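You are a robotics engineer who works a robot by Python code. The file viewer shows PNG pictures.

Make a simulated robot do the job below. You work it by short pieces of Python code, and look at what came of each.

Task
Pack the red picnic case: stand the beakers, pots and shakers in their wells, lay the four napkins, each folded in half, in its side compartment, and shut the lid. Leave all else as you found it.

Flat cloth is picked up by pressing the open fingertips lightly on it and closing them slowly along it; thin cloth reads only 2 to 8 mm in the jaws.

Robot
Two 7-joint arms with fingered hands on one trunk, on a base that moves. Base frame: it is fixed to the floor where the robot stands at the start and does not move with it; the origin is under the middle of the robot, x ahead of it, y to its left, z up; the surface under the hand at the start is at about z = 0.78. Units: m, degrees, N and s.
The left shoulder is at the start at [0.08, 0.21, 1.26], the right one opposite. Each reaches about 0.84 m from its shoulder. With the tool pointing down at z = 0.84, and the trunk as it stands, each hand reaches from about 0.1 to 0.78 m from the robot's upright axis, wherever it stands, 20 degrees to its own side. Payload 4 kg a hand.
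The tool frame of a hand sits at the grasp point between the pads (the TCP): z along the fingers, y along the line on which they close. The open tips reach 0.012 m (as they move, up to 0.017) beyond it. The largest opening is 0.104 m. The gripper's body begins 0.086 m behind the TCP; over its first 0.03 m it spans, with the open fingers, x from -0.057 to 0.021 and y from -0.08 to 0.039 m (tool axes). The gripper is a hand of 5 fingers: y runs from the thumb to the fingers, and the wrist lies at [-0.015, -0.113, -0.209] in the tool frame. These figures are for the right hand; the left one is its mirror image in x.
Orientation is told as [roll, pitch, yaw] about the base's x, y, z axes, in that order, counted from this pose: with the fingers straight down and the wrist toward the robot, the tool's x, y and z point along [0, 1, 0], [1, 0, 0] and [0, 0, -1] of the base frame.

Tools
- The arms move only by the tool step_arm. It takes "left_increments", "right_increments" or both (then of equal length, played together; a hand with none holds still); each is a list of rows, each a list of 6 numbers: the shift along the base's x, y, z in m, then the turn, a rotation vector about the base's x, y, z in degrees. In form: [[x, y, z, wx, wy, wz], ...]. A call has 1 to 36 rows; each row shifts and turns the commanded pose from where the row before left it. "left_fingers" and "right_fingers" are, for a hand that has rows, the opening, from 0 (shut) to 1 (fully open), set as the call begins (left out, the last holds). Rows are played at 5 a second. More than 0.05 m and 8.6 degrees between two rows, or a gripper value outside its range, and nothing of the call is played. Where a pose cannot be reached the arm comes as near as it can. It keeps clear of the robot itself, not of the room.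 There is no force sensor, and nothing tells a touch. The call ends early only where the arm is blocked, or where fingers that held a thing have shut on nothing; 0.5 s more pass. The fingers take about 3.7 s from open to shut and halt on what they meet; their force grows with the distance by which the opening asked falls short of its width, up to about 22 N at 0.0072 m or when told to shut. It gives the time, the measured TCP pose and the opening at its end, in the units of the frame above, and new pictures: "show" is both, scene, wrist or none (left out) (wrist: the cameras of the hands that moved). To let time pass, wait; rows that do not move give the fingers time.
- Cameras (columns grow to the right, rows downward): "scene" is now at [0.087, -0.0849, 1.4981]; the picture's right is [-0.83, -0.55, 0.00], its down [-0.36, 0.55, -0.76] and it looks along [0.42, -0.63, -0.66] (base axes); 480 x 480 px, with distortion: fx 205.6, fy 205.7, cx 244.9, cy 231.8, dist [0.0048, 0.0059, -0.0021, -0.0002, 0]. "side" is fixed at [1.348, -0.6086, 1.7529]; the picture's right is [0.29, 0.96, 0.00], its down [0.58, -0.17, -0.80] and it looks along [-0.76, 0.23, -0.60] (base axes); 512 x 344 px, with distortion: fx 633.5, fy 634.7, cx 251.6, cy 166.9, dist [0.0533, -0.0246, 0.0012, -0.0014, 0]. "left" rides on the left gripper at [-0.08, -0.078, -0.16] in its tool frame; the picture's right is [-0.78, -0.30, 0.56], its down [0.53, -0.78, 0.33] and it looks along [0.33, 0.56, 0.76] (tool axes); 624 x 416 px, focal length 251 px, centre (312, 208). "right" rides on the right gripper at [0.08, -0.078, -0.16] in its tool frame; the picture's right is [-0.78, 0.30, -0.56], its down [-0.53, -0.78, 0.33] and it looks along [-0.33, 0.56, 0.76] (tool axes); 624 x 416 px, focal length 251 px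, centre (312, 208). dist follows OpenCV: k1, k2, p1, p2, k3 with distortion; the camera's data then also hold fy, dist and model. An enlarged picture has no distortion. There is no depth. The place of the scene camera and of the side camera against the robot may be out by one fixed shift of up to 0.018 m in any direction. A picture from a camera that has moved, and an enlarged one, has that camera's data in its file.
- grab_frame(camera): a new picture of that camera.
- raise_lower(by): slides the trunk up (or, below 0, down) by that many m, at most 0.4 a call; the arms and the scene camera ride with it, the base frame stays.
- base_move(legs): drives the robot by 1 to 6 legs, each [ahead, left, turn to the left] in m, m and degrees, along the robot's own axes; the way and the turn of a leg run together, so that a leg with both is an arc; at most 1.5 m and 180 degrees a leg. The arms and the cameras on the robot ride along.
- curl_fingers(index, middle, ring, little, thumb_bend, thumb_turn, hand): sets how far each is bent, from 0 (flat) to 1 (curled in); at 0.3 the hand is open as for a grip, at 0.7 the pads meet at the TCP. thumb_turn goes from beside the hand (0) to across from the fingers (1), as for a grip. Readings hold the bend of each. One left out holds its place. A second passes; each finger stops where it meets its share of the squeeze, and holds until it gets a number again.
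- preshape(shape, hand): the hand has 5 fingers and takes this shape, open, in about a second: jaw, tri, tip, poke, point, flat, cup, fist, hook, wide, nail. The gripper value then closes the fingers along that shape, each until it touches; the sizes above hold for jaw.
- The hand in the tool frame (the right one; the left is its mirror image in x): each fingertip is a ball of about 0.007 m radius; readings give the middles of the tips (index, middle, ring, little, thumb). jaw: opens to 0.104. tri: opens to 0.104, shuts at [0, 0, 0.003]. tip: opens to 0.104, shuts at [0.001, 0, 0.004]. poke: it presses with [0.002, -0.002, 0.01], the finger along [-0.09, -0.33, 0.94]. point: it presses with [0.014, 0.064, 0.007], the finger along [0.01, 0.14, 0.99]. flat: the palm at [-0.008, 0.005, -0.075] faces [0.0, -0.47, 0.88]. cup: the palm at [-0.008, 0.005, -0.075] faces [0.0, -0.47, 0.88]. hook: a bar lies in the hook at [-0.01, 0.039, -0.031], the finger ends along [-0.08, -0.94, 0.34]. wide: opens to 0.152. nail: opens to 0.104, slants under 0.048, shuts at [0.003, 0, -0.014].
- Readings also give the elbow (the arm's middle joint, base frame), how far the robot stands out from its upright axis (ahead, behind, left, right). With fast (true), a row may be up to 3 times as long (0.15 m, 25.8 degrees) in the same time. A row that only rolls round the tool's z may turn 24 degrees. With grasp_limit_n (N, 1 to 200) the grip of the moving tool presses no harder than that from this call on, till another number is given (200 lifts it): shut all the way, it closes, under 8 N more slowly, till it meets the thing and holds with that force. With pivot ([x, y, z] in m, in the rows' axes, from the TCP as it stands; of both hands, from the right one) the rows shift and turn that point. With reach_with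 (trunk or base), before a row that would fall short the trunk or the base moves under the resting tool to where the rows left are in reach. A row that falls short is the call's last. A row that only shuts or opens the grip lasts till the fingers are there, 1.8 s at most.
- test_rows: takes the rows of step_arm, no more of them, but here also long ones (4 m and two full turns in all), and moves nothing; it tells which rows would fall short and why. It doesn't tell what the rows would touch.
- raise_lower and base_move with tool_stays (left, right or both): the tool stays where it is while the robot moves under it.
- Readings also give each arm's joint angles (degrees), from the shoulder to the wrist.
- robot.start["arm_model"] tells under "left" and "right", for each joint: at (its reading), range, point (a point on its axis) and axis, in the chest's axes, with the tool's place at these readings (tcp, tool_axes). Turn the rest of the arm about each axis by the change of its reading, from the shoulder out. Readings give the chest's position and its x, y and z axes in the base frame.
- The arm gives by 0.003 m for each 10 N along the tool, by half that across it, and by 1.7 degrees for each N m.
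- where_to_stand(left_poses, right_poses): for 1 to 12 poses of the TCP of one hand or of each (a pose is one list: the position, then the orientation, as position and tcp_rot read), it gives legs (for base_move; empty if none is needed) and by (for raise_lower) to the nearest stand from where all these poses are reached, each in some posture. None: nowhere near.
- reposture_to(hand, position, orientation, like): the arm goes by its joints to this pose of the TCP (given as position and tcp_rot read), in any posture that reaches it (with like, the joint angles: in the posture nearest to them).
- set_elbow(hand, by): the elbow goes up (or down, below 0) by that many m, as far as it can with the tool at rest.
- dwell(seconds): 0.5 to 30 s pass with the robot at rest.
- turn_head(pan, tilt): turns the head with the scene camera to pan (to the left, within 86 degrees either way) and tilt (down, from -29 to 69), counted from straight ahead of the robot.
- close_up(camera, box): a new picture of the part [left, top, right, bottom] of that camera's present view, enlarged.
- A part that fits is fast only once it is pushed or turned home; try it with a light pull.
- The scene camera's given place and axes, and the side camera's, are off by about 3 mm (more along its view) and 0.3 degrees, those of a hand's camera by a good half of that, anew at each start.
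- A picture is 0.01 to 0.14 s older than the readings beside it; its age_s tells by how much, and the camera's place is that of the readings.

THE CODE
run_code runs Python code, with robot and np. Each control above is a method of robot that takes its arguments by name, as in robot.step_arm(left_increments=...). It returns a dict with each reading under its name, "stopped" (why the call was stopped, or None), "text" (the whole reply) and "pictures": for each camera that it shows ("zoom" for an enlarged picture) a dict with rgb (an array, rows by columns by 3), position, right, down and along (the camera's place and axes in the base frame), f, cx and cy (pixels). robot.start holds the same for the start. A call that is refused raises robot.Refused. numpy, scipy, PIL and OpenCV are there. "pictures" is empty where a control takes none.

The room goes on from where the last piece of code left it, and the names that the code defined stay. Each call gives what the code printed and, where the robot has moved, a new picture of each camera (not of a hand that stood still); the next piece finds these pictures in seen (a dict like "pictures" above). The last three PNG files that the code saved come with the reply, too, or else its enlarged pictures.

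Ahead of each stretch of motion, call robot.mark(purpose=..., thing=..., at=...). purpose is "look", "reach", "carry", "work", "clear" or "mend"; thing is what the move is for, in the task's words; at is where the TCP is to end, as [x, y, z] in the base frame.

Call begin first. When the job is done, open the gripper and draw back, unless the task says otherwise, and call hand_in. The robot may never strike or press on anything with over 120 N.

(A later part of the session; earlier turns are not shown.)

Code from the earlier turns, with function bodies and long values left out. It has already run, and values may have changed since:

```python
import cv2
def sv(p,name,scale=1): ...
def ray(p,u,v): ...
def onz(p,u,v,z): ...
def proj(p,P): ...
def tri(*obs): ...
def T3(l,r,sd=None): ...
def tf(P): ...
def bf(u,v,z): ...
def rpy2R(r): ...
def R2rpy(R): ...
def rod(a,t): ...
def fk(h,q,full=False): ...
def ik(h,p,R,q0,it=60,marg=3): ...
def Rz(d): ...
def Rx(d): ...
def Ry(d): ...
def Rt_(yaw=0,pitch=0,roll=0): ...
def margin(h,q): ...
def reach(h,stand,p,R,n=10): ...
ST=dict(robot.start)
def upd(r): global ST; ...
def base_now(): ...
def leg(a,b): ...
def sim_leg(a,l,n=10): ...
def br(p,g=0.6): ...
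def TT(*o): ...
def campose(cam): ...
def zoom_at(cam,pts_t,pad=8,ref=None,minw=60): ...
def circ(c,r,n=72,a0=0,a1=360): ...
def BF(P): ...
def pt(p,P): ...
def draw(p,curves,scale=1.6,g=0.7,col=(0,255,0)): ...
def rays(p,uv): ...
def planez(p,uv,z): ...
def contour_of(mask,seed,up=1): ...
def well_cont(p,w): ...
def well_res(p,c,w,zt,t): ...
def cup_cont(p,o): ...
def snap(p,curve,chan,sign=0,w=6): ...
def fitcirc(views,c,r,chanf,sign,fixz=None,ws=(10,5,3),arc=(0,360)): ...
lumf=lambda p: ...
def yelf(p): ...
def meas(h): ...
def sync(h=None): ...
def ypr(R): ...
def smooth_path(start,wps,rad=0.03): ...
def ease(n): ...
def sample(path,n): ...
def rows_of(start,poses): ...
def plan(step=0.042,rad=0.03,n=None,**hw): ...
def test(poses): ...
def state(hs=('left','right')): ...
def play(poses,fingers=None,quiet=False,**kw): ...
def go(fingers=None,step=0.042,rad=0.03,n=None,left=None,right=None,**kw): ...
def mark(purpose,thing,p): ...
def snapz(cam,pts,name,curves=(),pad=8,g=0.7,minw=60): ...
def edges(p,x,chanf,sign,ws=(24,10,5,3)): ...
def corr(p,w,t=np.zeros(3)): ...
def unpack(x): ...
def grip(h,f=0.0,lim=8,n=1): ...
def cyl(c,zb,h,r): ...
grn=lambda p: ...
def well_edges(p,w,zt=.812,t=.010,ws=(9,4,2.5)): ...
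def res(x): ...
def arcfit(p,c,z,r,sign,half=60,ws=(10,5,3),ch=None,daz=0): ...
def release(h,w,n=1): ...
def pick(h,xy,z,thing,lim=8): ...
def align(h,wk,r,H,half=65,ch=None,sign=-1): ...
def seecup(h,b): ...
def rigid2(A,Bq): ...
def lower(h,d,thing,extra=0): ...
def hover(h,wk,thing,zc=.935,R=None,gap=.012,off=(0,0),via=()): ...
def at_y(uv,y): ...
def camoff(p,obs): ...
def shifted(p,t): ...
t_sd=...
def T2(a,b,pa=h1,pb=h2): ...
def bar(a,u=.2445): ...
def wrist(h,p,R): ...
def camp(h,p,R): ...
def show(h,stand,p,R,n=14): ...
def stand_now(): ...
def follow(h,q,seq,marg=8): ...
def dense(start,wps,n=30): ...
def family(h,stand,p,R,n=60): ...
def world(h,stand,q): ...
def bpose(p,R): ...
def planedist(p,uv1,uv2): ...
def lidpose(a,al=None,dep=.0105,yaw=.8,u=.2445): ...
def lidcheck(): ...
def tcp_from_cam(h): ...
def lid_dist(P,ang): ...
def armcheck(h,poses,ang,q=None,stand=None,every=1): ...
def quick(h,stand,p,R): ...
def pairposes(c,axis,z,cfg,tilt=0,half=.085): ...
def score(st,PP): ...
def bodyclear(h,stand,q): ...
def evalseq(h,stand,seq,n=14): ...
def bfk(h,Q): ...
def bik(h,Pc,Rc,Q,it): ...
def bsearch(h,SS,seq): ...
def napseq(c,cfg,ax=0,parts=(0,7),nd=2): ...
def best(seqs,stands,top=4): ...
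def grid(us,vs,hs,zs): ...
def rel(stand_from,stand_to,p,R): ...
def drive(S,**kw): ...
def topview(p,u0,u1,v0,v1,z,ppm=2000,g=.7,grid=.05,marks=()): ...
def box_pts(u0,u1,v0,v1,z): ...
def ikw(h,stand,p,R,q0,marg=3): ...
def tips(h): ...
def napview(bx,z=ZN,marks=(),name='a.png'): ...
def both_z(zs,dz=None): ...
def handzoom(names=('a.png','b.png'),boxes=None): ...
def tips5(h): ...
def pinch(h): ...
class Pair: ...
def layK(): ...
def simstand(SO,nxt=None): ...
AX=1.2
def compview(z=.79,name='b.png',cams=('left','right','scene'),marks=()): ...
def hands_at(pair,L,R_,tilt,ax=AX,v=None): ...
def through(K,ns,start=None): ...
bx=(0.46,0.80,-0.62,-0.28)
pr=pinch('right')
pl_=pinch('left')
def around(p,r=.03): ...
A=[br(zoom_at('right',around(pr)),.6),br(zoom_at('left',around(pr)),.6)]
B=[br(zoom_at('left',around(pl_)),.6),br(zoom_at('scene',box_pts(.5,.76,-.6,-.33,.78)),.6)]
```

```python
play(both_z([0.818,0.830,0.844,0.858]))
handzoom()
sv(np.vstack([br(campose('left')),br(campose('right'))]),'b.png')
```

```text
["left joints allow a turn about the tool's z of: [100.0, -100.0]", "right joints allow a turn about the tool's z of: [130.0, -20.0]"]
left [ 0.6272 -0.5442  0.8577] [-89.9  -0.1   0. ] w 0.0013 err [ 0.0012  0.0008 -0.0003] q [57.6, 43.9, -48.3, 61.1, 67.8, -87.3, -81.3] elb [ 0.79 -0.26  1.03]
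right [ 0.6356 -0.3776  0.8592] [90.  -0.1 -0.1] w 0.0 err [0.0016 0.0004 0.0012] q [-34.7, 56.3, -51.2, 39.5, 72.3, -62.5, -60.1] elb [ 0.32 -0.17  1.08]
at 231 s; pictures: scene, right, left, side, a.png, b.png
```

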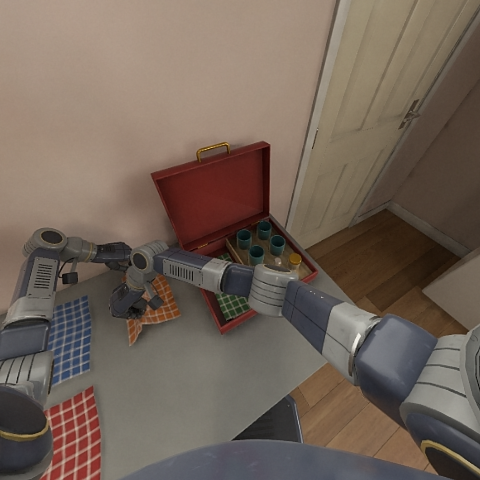

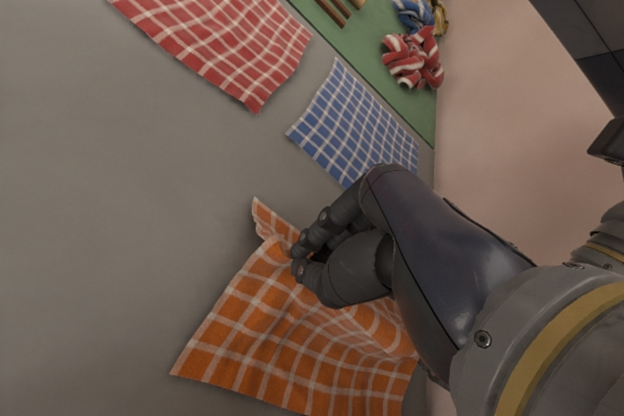

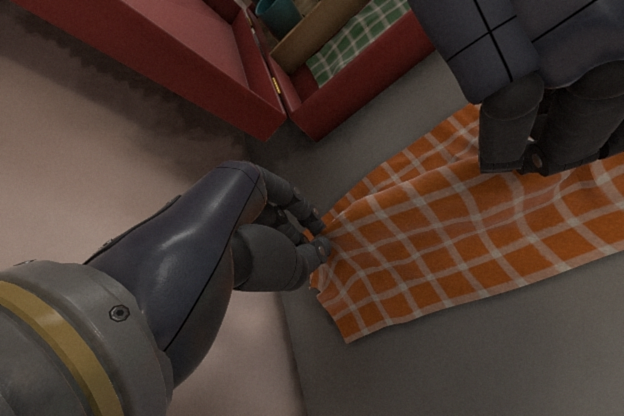

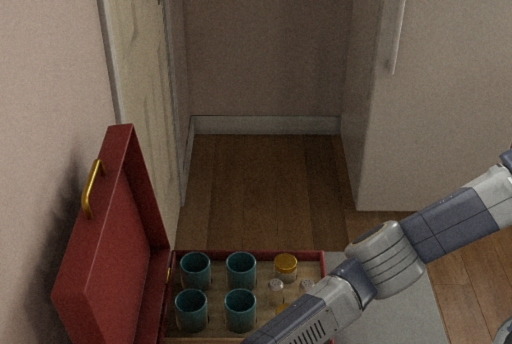

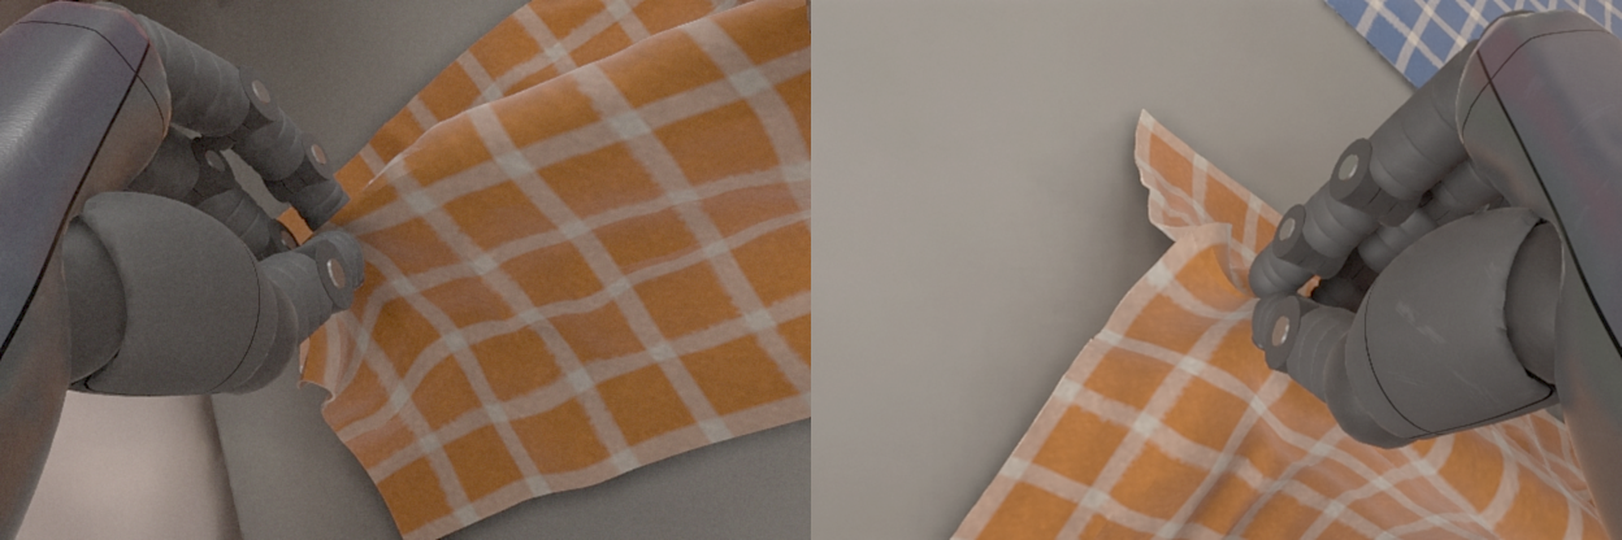

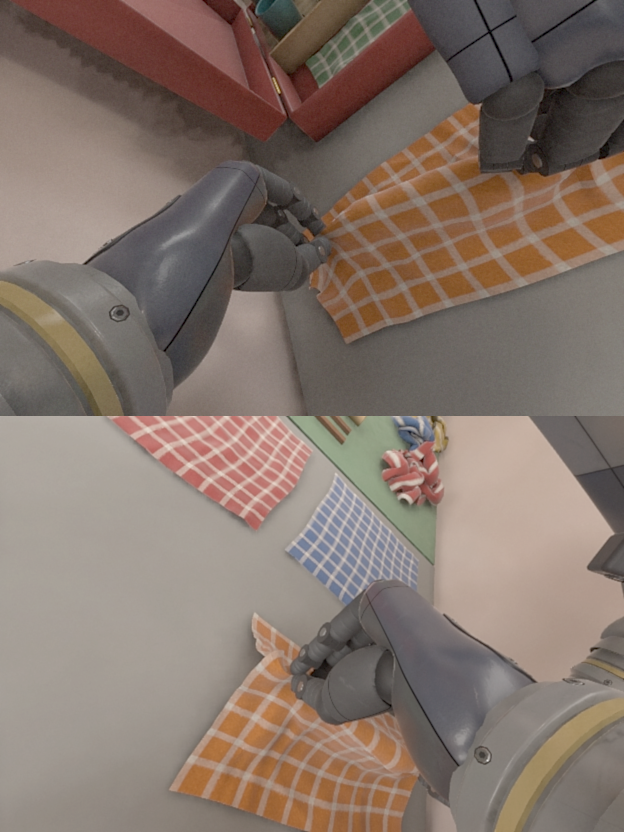

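```python
PR=Pair();LV=-0.366
c0=PR.cur[0]
PR.go([((c0[0],c0[1],0.935),PR.cur[1],0),((0.53,LV,0.975),AX,6)],step=.025,rad=.04)
a=campose('left');b=campose('right')
sv(np.vstack([br(a),br(b)]),'b.png')
sv(br(zoom_at('scene',box_pts(.45,.6,-.52,-.22,.83)+box_pts(.45,.6,-.52,-.22,.98))),'a.png',1.5)
print(pinch('left'),pinch('right'))
```

```text
pair [ 0.6251 -0.4615  0.858 ] -0.9 0.167
["left joints allow a turn about the tool's z of: [150.0, -110.0]", "right joints allow a turn about the tool's z of: [100.0, -140.0]"]
left [ 0.5351 -0.4489  0.9743] [-87.8  -6.   -0.2] w 0.0013 err [ 0.0012  0.0005 -0.0005] q [60.7, 36.4, -49.8, 97.6, 69.0, -95.1, -51.5] elb [ 0.79 -0.23  1.01]
right [ 0.5369 -0.2816  0.9754] [92.2  5.8  0.3] w 0.0 err [0.0011 0.0007 0.0012] q [-11.1, 52.1, -57.7, 86.8, 65.9, -88.1, -36.4] elb [ 0.22 -0.14  1.07]
[ 0.5317 -0.4495  0.975 ] [ 0.5283 -0.2825  0.975 ]
at 235 s; pictures: scene, right, left, side, b.png, a.png
```

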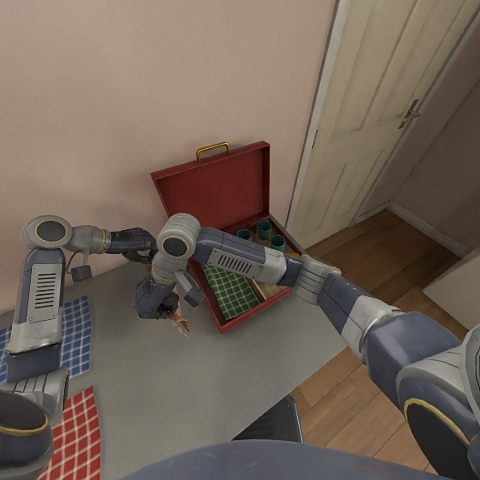

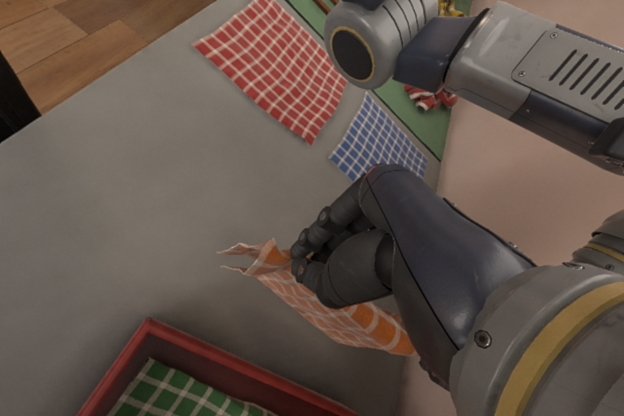

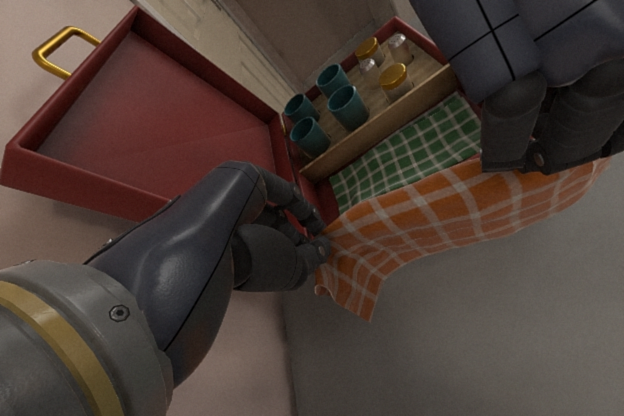

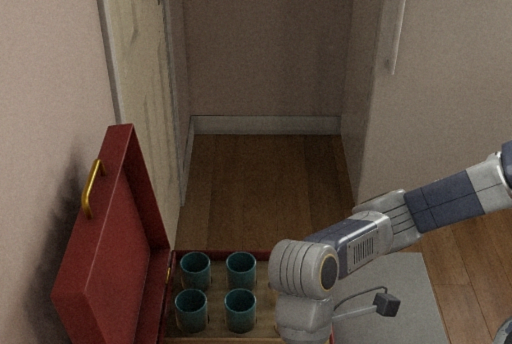

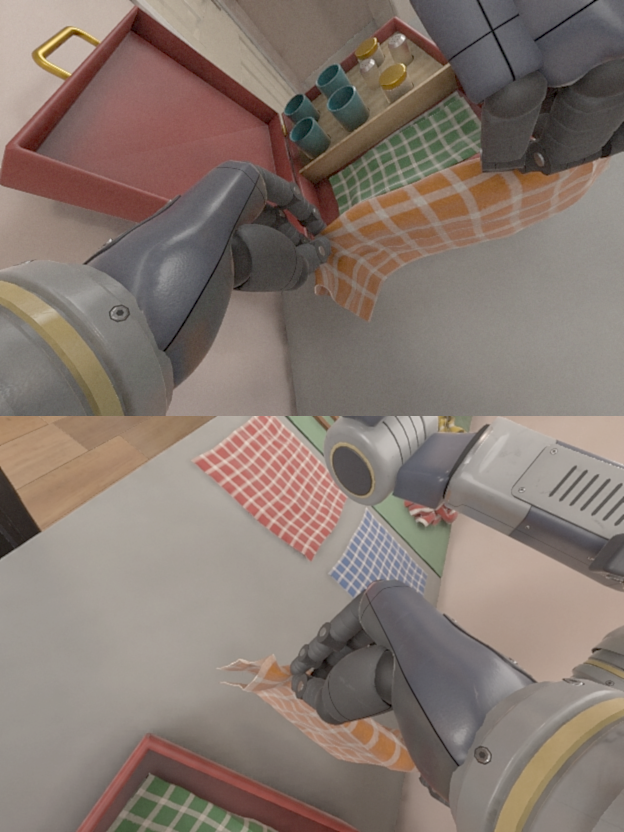

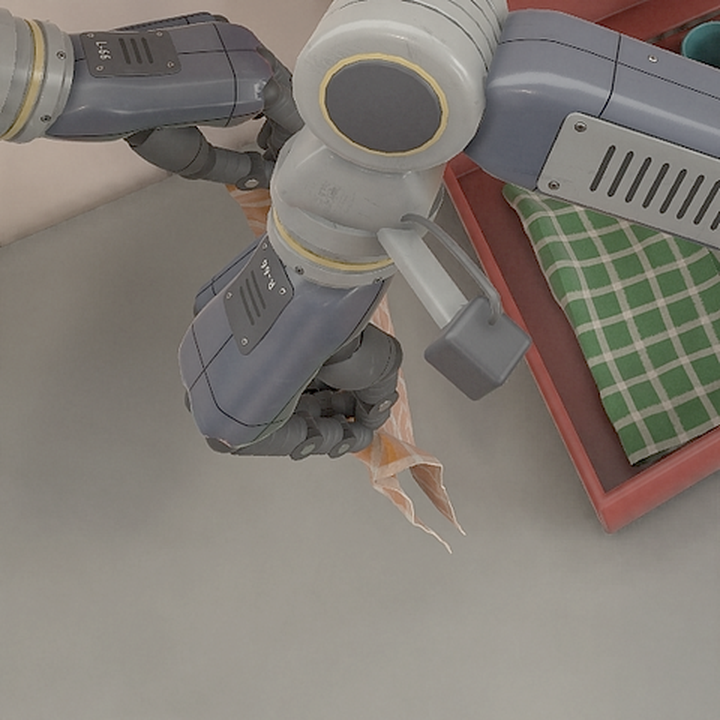

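```python
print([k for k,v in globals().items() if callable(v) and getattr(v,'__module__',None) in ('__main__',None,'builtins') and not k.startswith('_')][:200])
zs_=zoom_at('scene',box_pts(.49,.56,-.30,-.22,.84)+box_pts(.49,.56,-.30,-.22,.96))
zr_=robot.close_up(camera='right',box=[195,205,315,285])['pictures']['zoom']
zl_=robot.close_up(camera='left',box=[294,230,444,330])['pictures']['zoom']
sv(br(zs_),'a.png',1.5);sv(br(zr_),'b.png',1.5);sv(br(zl_),'c.png',1.5)
```

```text
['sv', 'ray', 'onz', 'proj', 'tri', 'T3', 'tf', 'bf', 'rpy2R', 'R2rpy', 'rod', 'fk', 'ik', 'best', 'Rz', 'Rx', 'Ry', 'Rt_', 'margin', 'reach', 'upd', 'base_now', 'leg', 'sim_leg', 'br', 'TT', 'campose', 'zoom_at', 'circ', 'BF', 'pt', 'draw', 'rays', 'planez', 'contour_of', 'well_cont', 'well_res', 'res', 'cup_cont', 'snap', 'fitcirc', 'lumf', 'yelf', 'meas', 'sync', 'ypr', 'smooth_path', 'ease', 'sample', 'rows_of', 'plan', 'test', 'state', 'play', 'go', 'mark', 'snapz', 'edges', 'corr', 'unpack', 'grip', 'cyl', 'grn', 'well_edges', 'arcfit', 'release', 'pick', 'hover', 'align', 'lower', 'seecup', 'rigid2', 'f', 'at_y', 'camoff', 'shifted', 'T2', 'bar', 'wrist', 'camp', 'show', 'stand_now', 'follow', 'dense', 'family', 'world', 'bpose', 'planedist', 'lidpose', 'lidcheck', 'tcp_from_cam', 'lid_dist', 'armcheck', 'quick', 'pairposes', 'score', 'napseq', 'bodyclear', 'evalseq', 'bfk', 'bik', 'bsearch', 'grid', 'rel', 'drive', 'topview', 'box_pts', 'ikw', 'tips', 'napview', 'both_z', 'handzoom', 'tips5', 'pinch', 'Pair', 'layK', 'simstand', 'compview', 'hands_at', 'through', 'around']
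at 235 s; pictures: a.png, b.png, c.png
```

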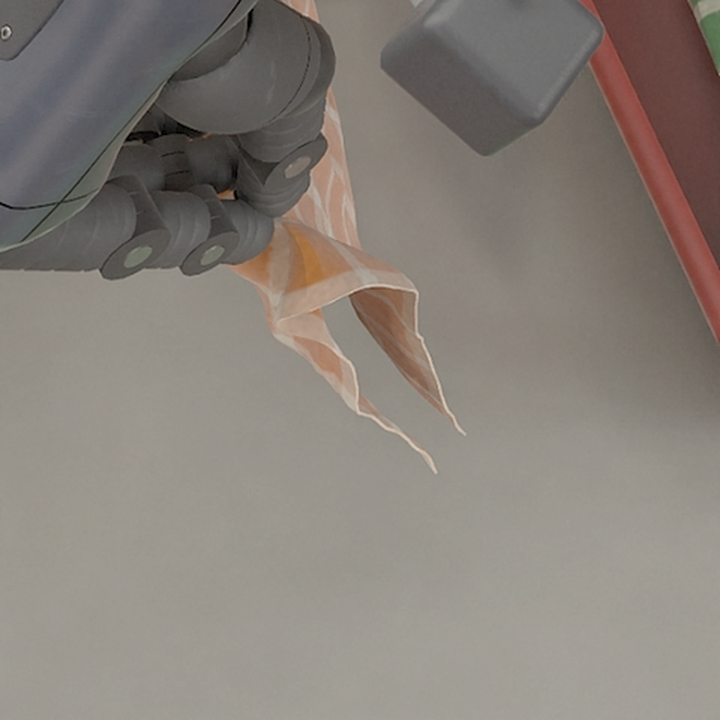

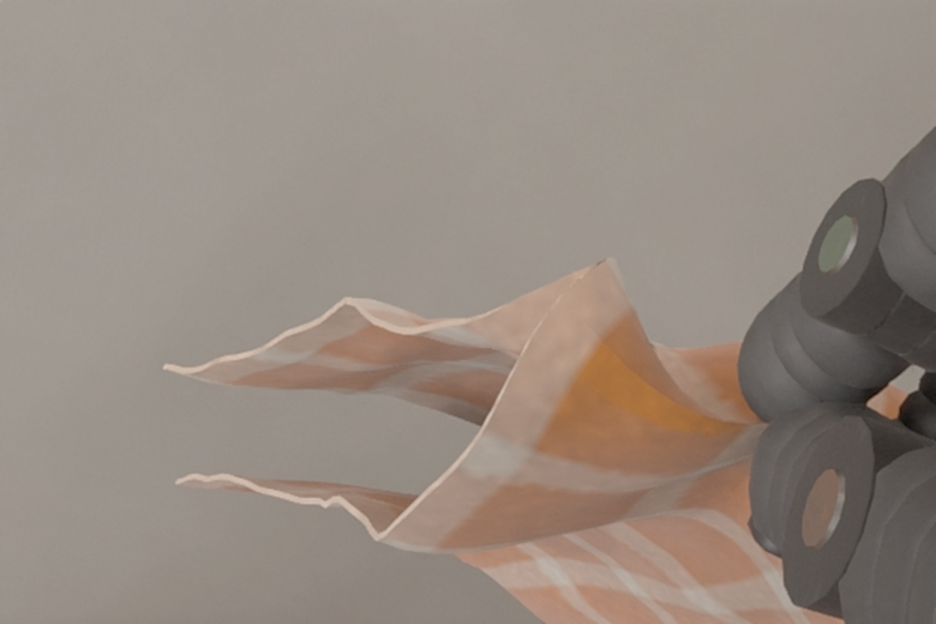

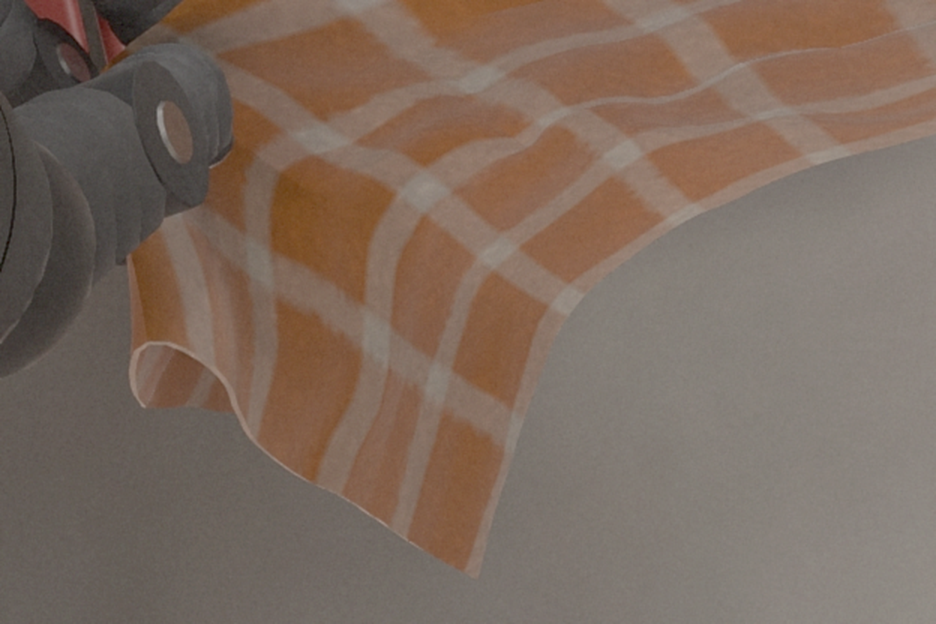

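```python
print(t_sd if 't_sd' in globals() else None)
for a,b in [((436,473),(164,367)),((465,434),(176,483))]:
    print(TT((zs_,a[0]/1.5,a[1]/1.5),(zr_,b[0]/1.5,b[1]/1.5)))
```

```text
[0.006  0.0073 0.0006]
(array([ 0.5221, -0.2331,  0.8916]), [0.0, 0.0])
(array([ 0.5142, -0.2446,  0.8714]), [0.0002, 0.0002])
at 235 s; pictures: none, as the robot has not moved
```

```python
LV=-0.367
PR.go([((0.40,LV,0.972),AX,14),((0.282,LV,0.935),AX,22),((0.281,LV,0.912),AX,22)],step=.026,rad=.04)
compview(z=.80)
a=campose('left');b=campose('right')
sv(np.vstack([br(a),br(b)]),'a.png')
```

```text
["left joints allow a turn about the tool's z of: [130.0, -110.0]", "right joints allow a turn about the tool's z of: [150.0, -140.0]"]
left [ 0.2851 -0.4497  0.9105] [-87.9 -22.   -0.2] w 0.0013 err [ 0.0003  0.0007 -0.0007] q [25.8, 34.6, -49.6, 74.4, 69.2, -54.9, -52.4] elb [ 0.69 -0.26  1.01]
right [ 0.288  -0.2826  0.9095] [92.2 22.2  0.4] w 0.0 err [0.0017 0.0006 0.0003] q [23.6, 46.9, -68.7, 91.1, 58.7, -99.8, -61.9] elb [ 0.12 -0.05  1.05]
at 238 s; pictures: scene, right, left, side, b.png, a.png
```

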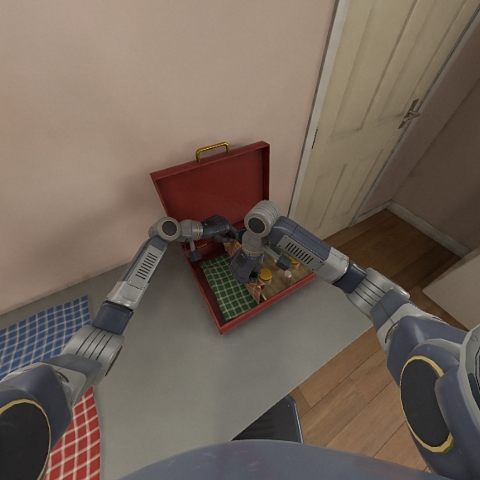

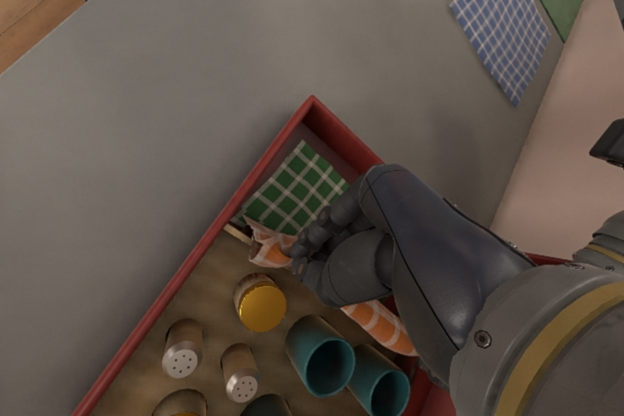

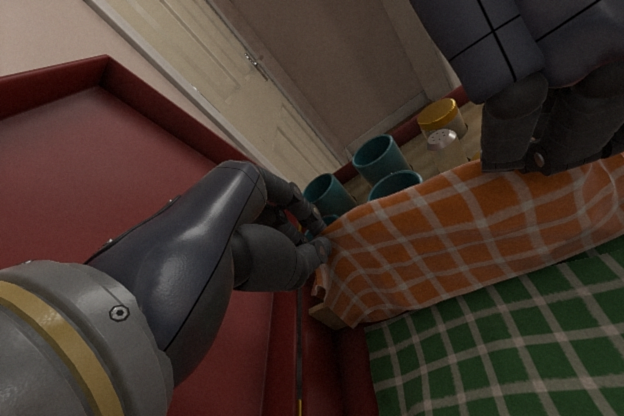

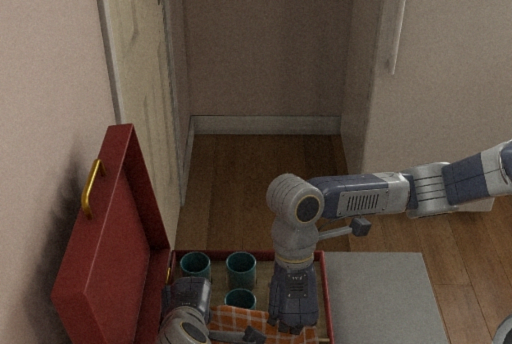

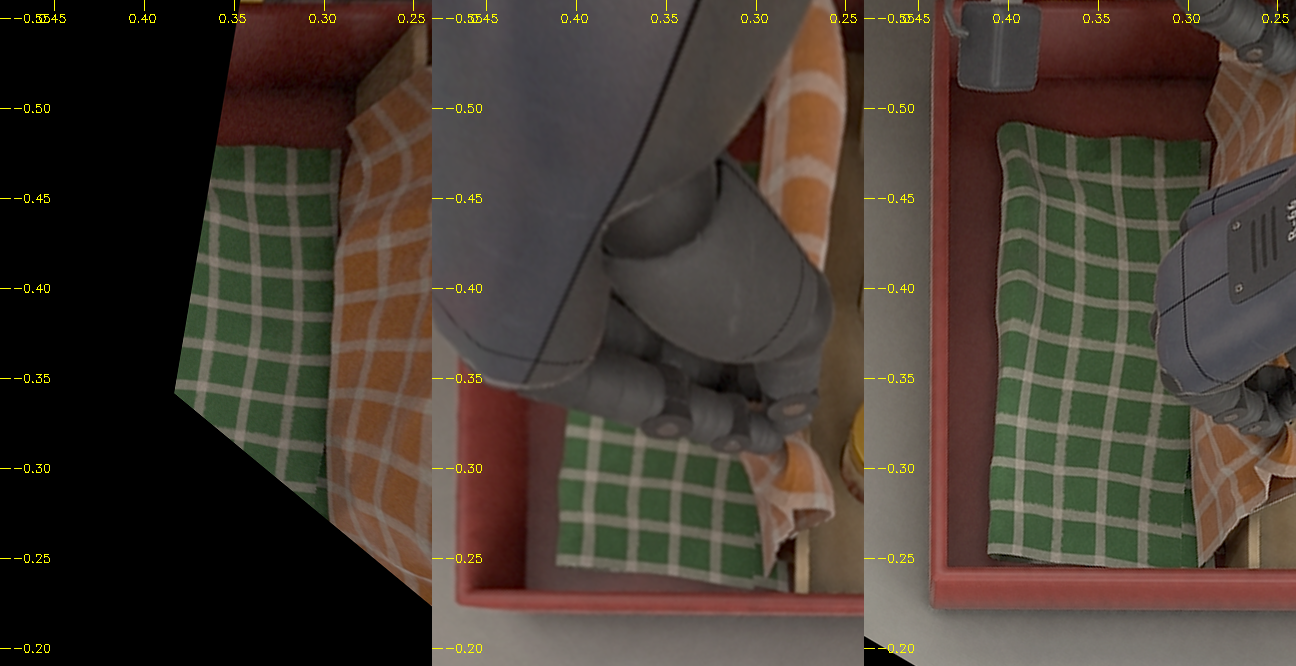

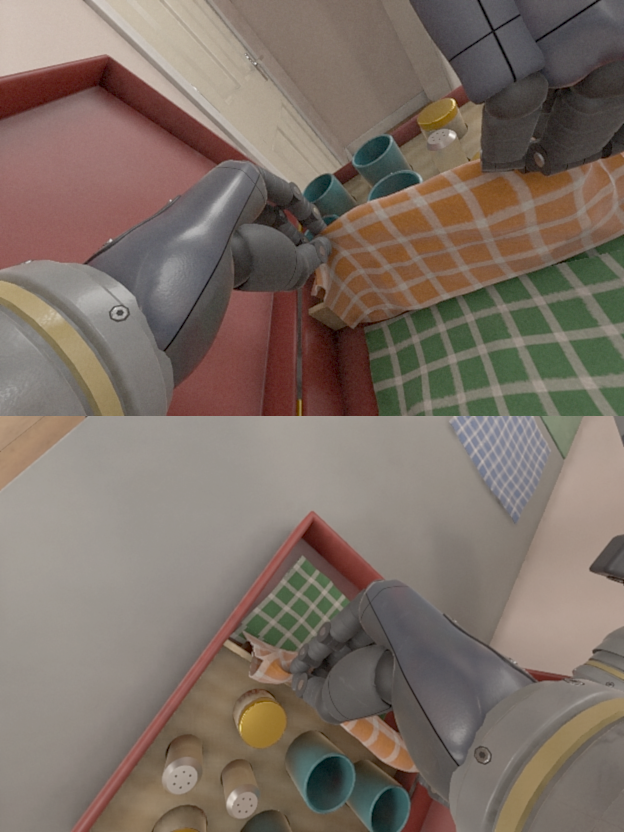

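```python
zl_=robot.close_up(camera='left',box=[300,160,624,376])['pictures']['zoom']
zr_=robot.close_up(camera='right',box=[205,195,325,275])['pictures']['zoom']
zs_=zoom_at('scene',box_pts(.26,.32,-.30,-.22,.79)+box_pts(.26,.32,-.30,-.22,.91))
zs2_=zoom_at('scene',box_pts(.26,.32,-.50,-.42,.79)+box_pts(.26,.32,-.50,-.42,.91))
sv(br(zl_,.6),'a.png',1.6);sv(br(zr_),'b.png',1.5);sv(np.hstack([br(zs_),br(zs2_)]),'c.png',1.5)
```

```text
at 238 s; pictures: a.png, b.png, c.png
```

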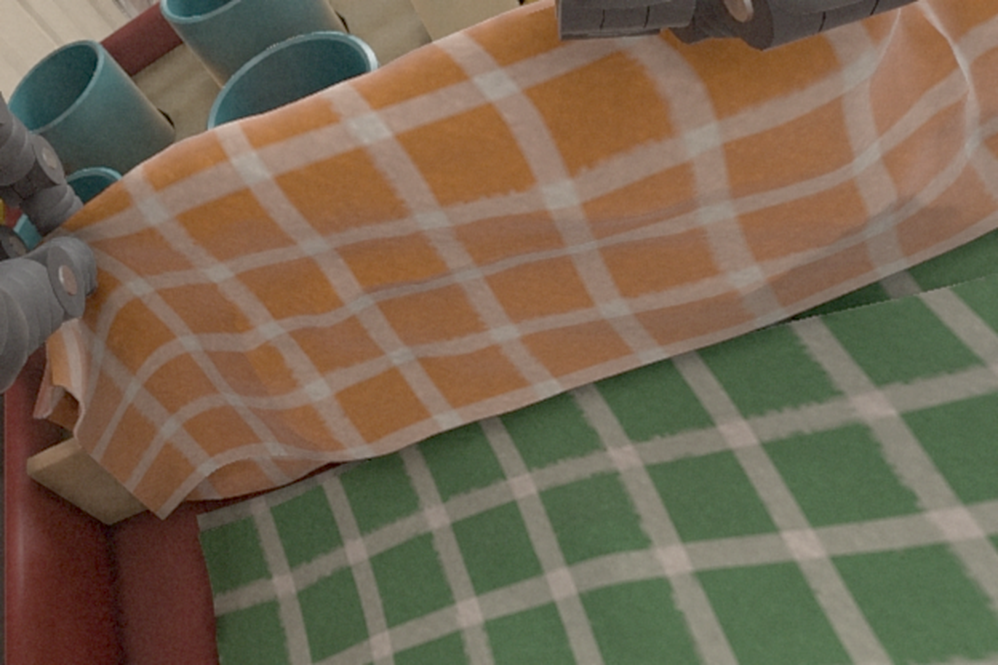

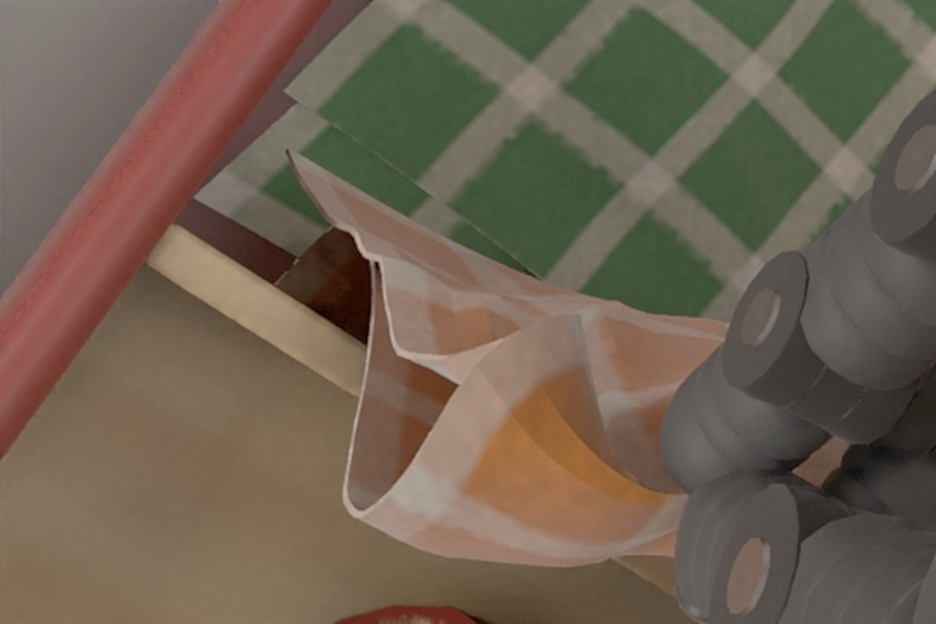

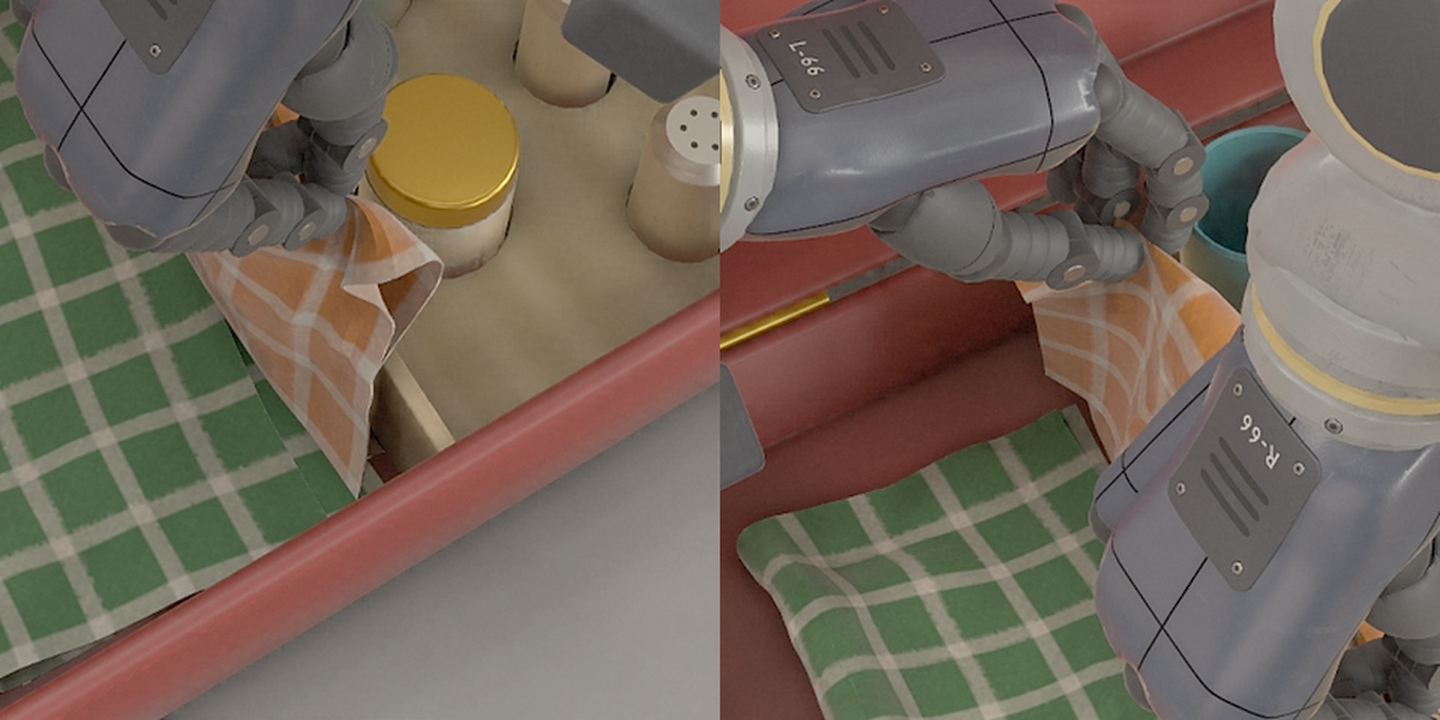

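```python
K=[hands_at(PR,(0.294,0.904),(0.293,0.904),22),hands_at(PR,(0.307,0.888),(0.306,0.888),22),hands_at(PR,(0.327,0.866),(0.326,0.866),23)]
play(through(K,[2,2,3]))
compview(z=.795)
zl_=robot.close_up(camera='left',box=[300,160,624,376])['pictures']['zoom']
zr_=robot.close_up(camera='right',box=[150,190,450,390])['pictures']['zoom']
sv(np.vstack([br(zl_,.6),br(zr_,.6)]),'a.png',1.4)
```

```text
["left joints allow a turn about the tool's z of: [130.0, -110.0]", "right joints allow a turn about the tool's z of: [150.0, -140.0]"]
left [ 0.3315 -0.45    0.8652] [-87.9 -22.8  -0.2] w 0.0013 err [0.0008 0.0004 0.    ] q [34.2, 27.7, -50.5, 73.2, 72.8, -56.7, -65.1] elb [ 0.71 -0.23  0.99]
right [ 0.3335 -0.2832  0.8636] [92.2 22.9  0.3] w 0.0 err [0.0024 0.0001 0.0005] q [17.8, 42.5, -72.1, 87.3, 53.0, -93.0, -58.8] elb [ 0.15 -0.06  1.03]
at 240 s; pictures: scene, right, left, side, b.png, a.png
```

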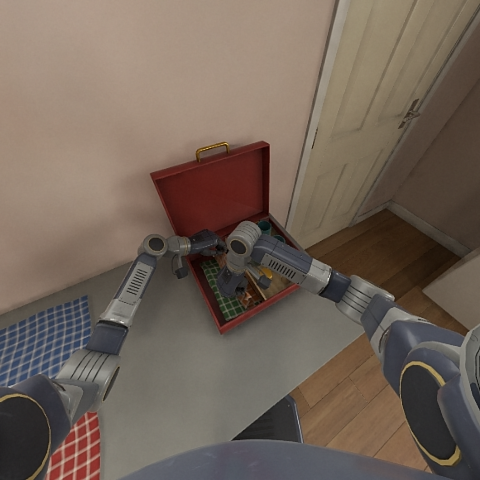

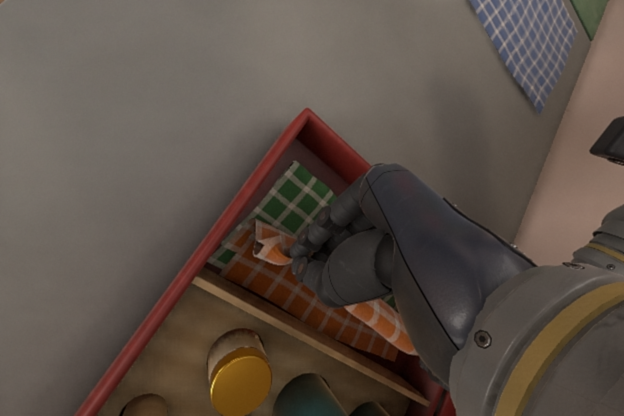

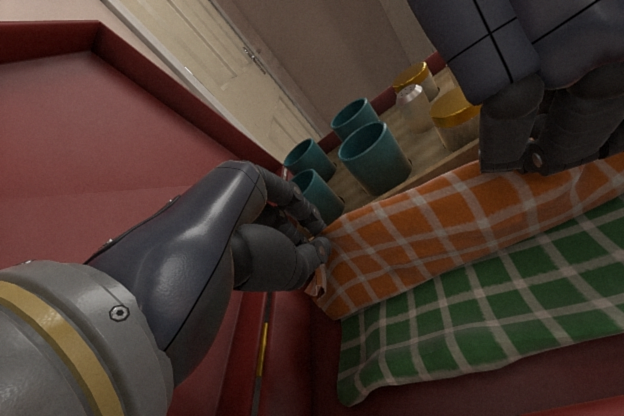

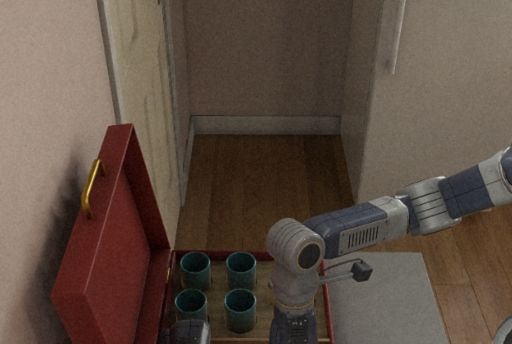

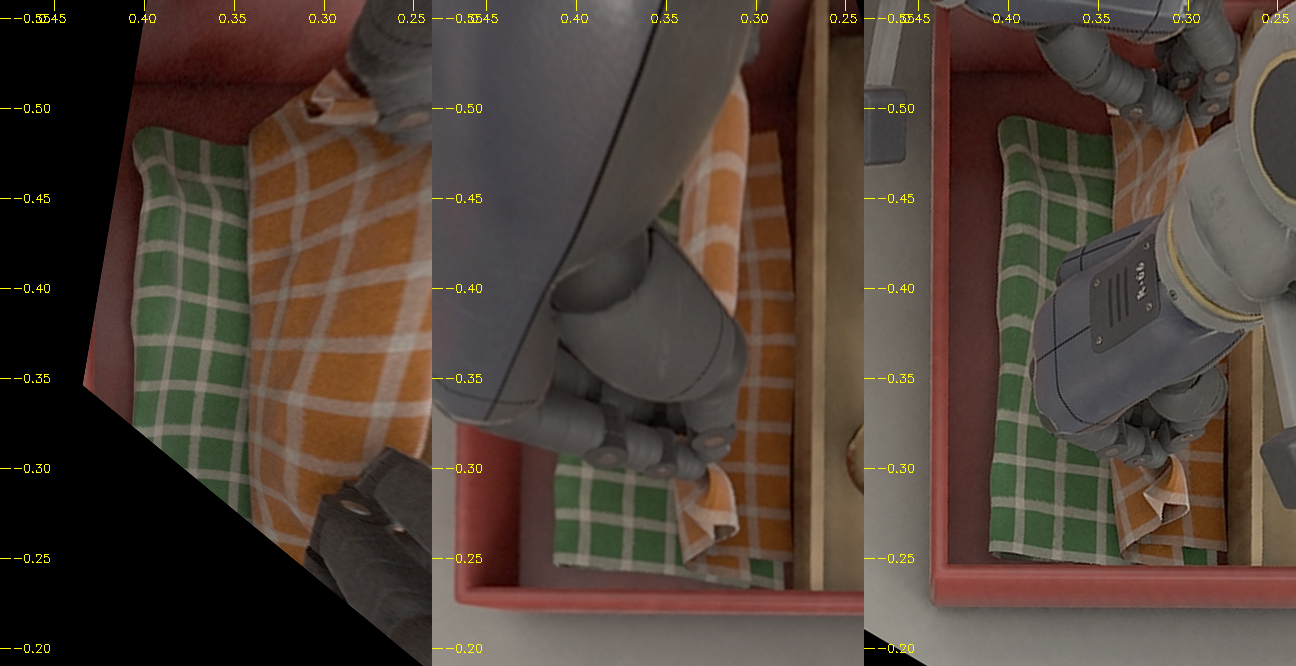

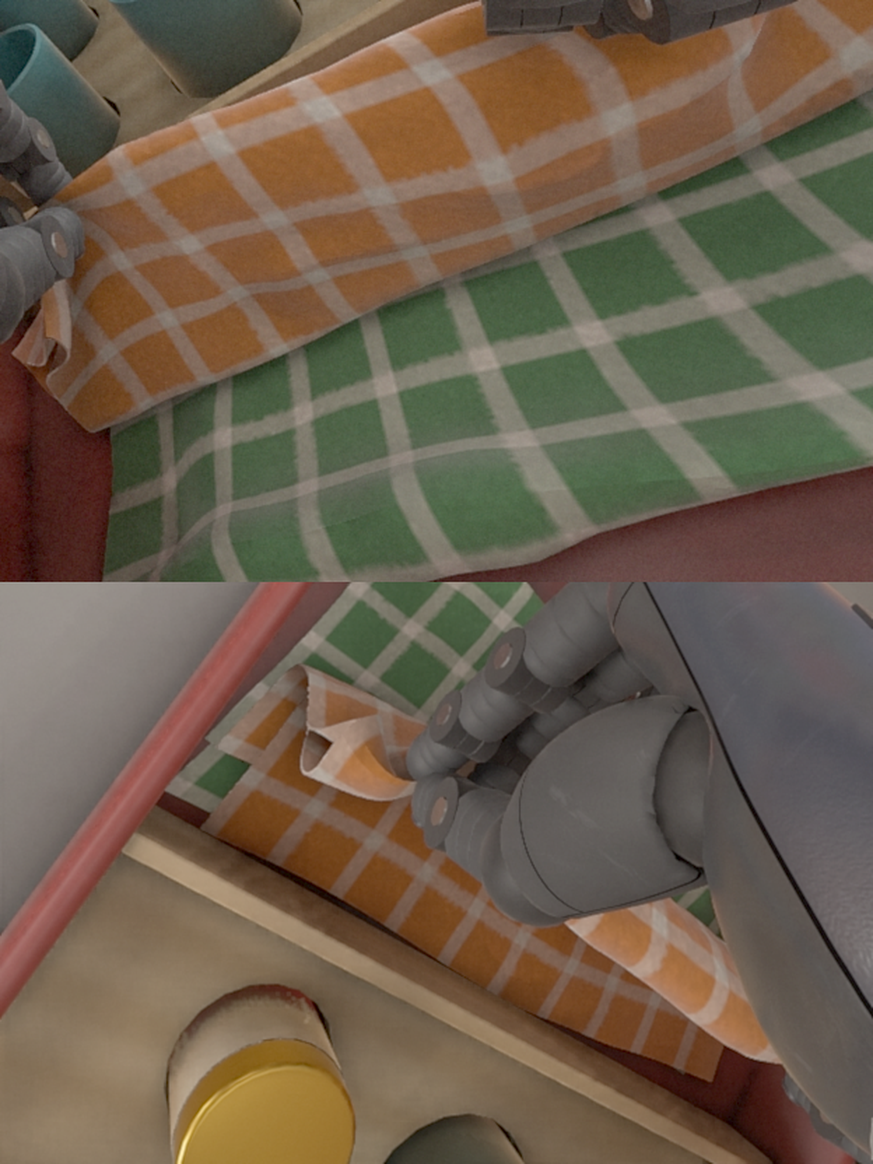

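```python
K=[hands_at(PR,(0.352,0.848),(0.350,0.852),24),hands_at(PR,(0.369,0.835),(0.367,0.843),25)]
play(through(K,[3,2]))
compview(z=.795)
zl_=robot.close_up(camera='left',box=[300,160,624,376])['pictures']['zoom']
zr_=robot.close_up(camera='right',box=[150,190,450,390])['pictures']['zoom']
sv(np.vstack([br(zl_,.6),br(zr_,.6)]),'a.png',1.4)
```

```text
["left joints allow a turn about the tool's z of: [130.0, -110.0]", "right joints allow a turn about the tool's z of: [150.0, -120.0]"]
left [ 0.3733 -0.4498  0.8337] [-87.8 -24.7  -0.3] w 0.0013 err [ 0.0006  0.0006 -0.0004] q [40.9, 22.5, -48.5, 70.8, 76.1, -60.7, -77.2] elb [ 0.72 -0.2   0.98]
right [ 0.3741 -0.2828  0.8402] [92.2 24.8  0.2] w 0.0 err [0.002  0.0004 0.0004] q [10.1, 41.2, -73.2, 83.9, 49.2, -89.2, -53.7] elb [ 0.17 -0.07  1.03]
at 242 s; pictures: scene, right, left, side, b.png, a.png
```

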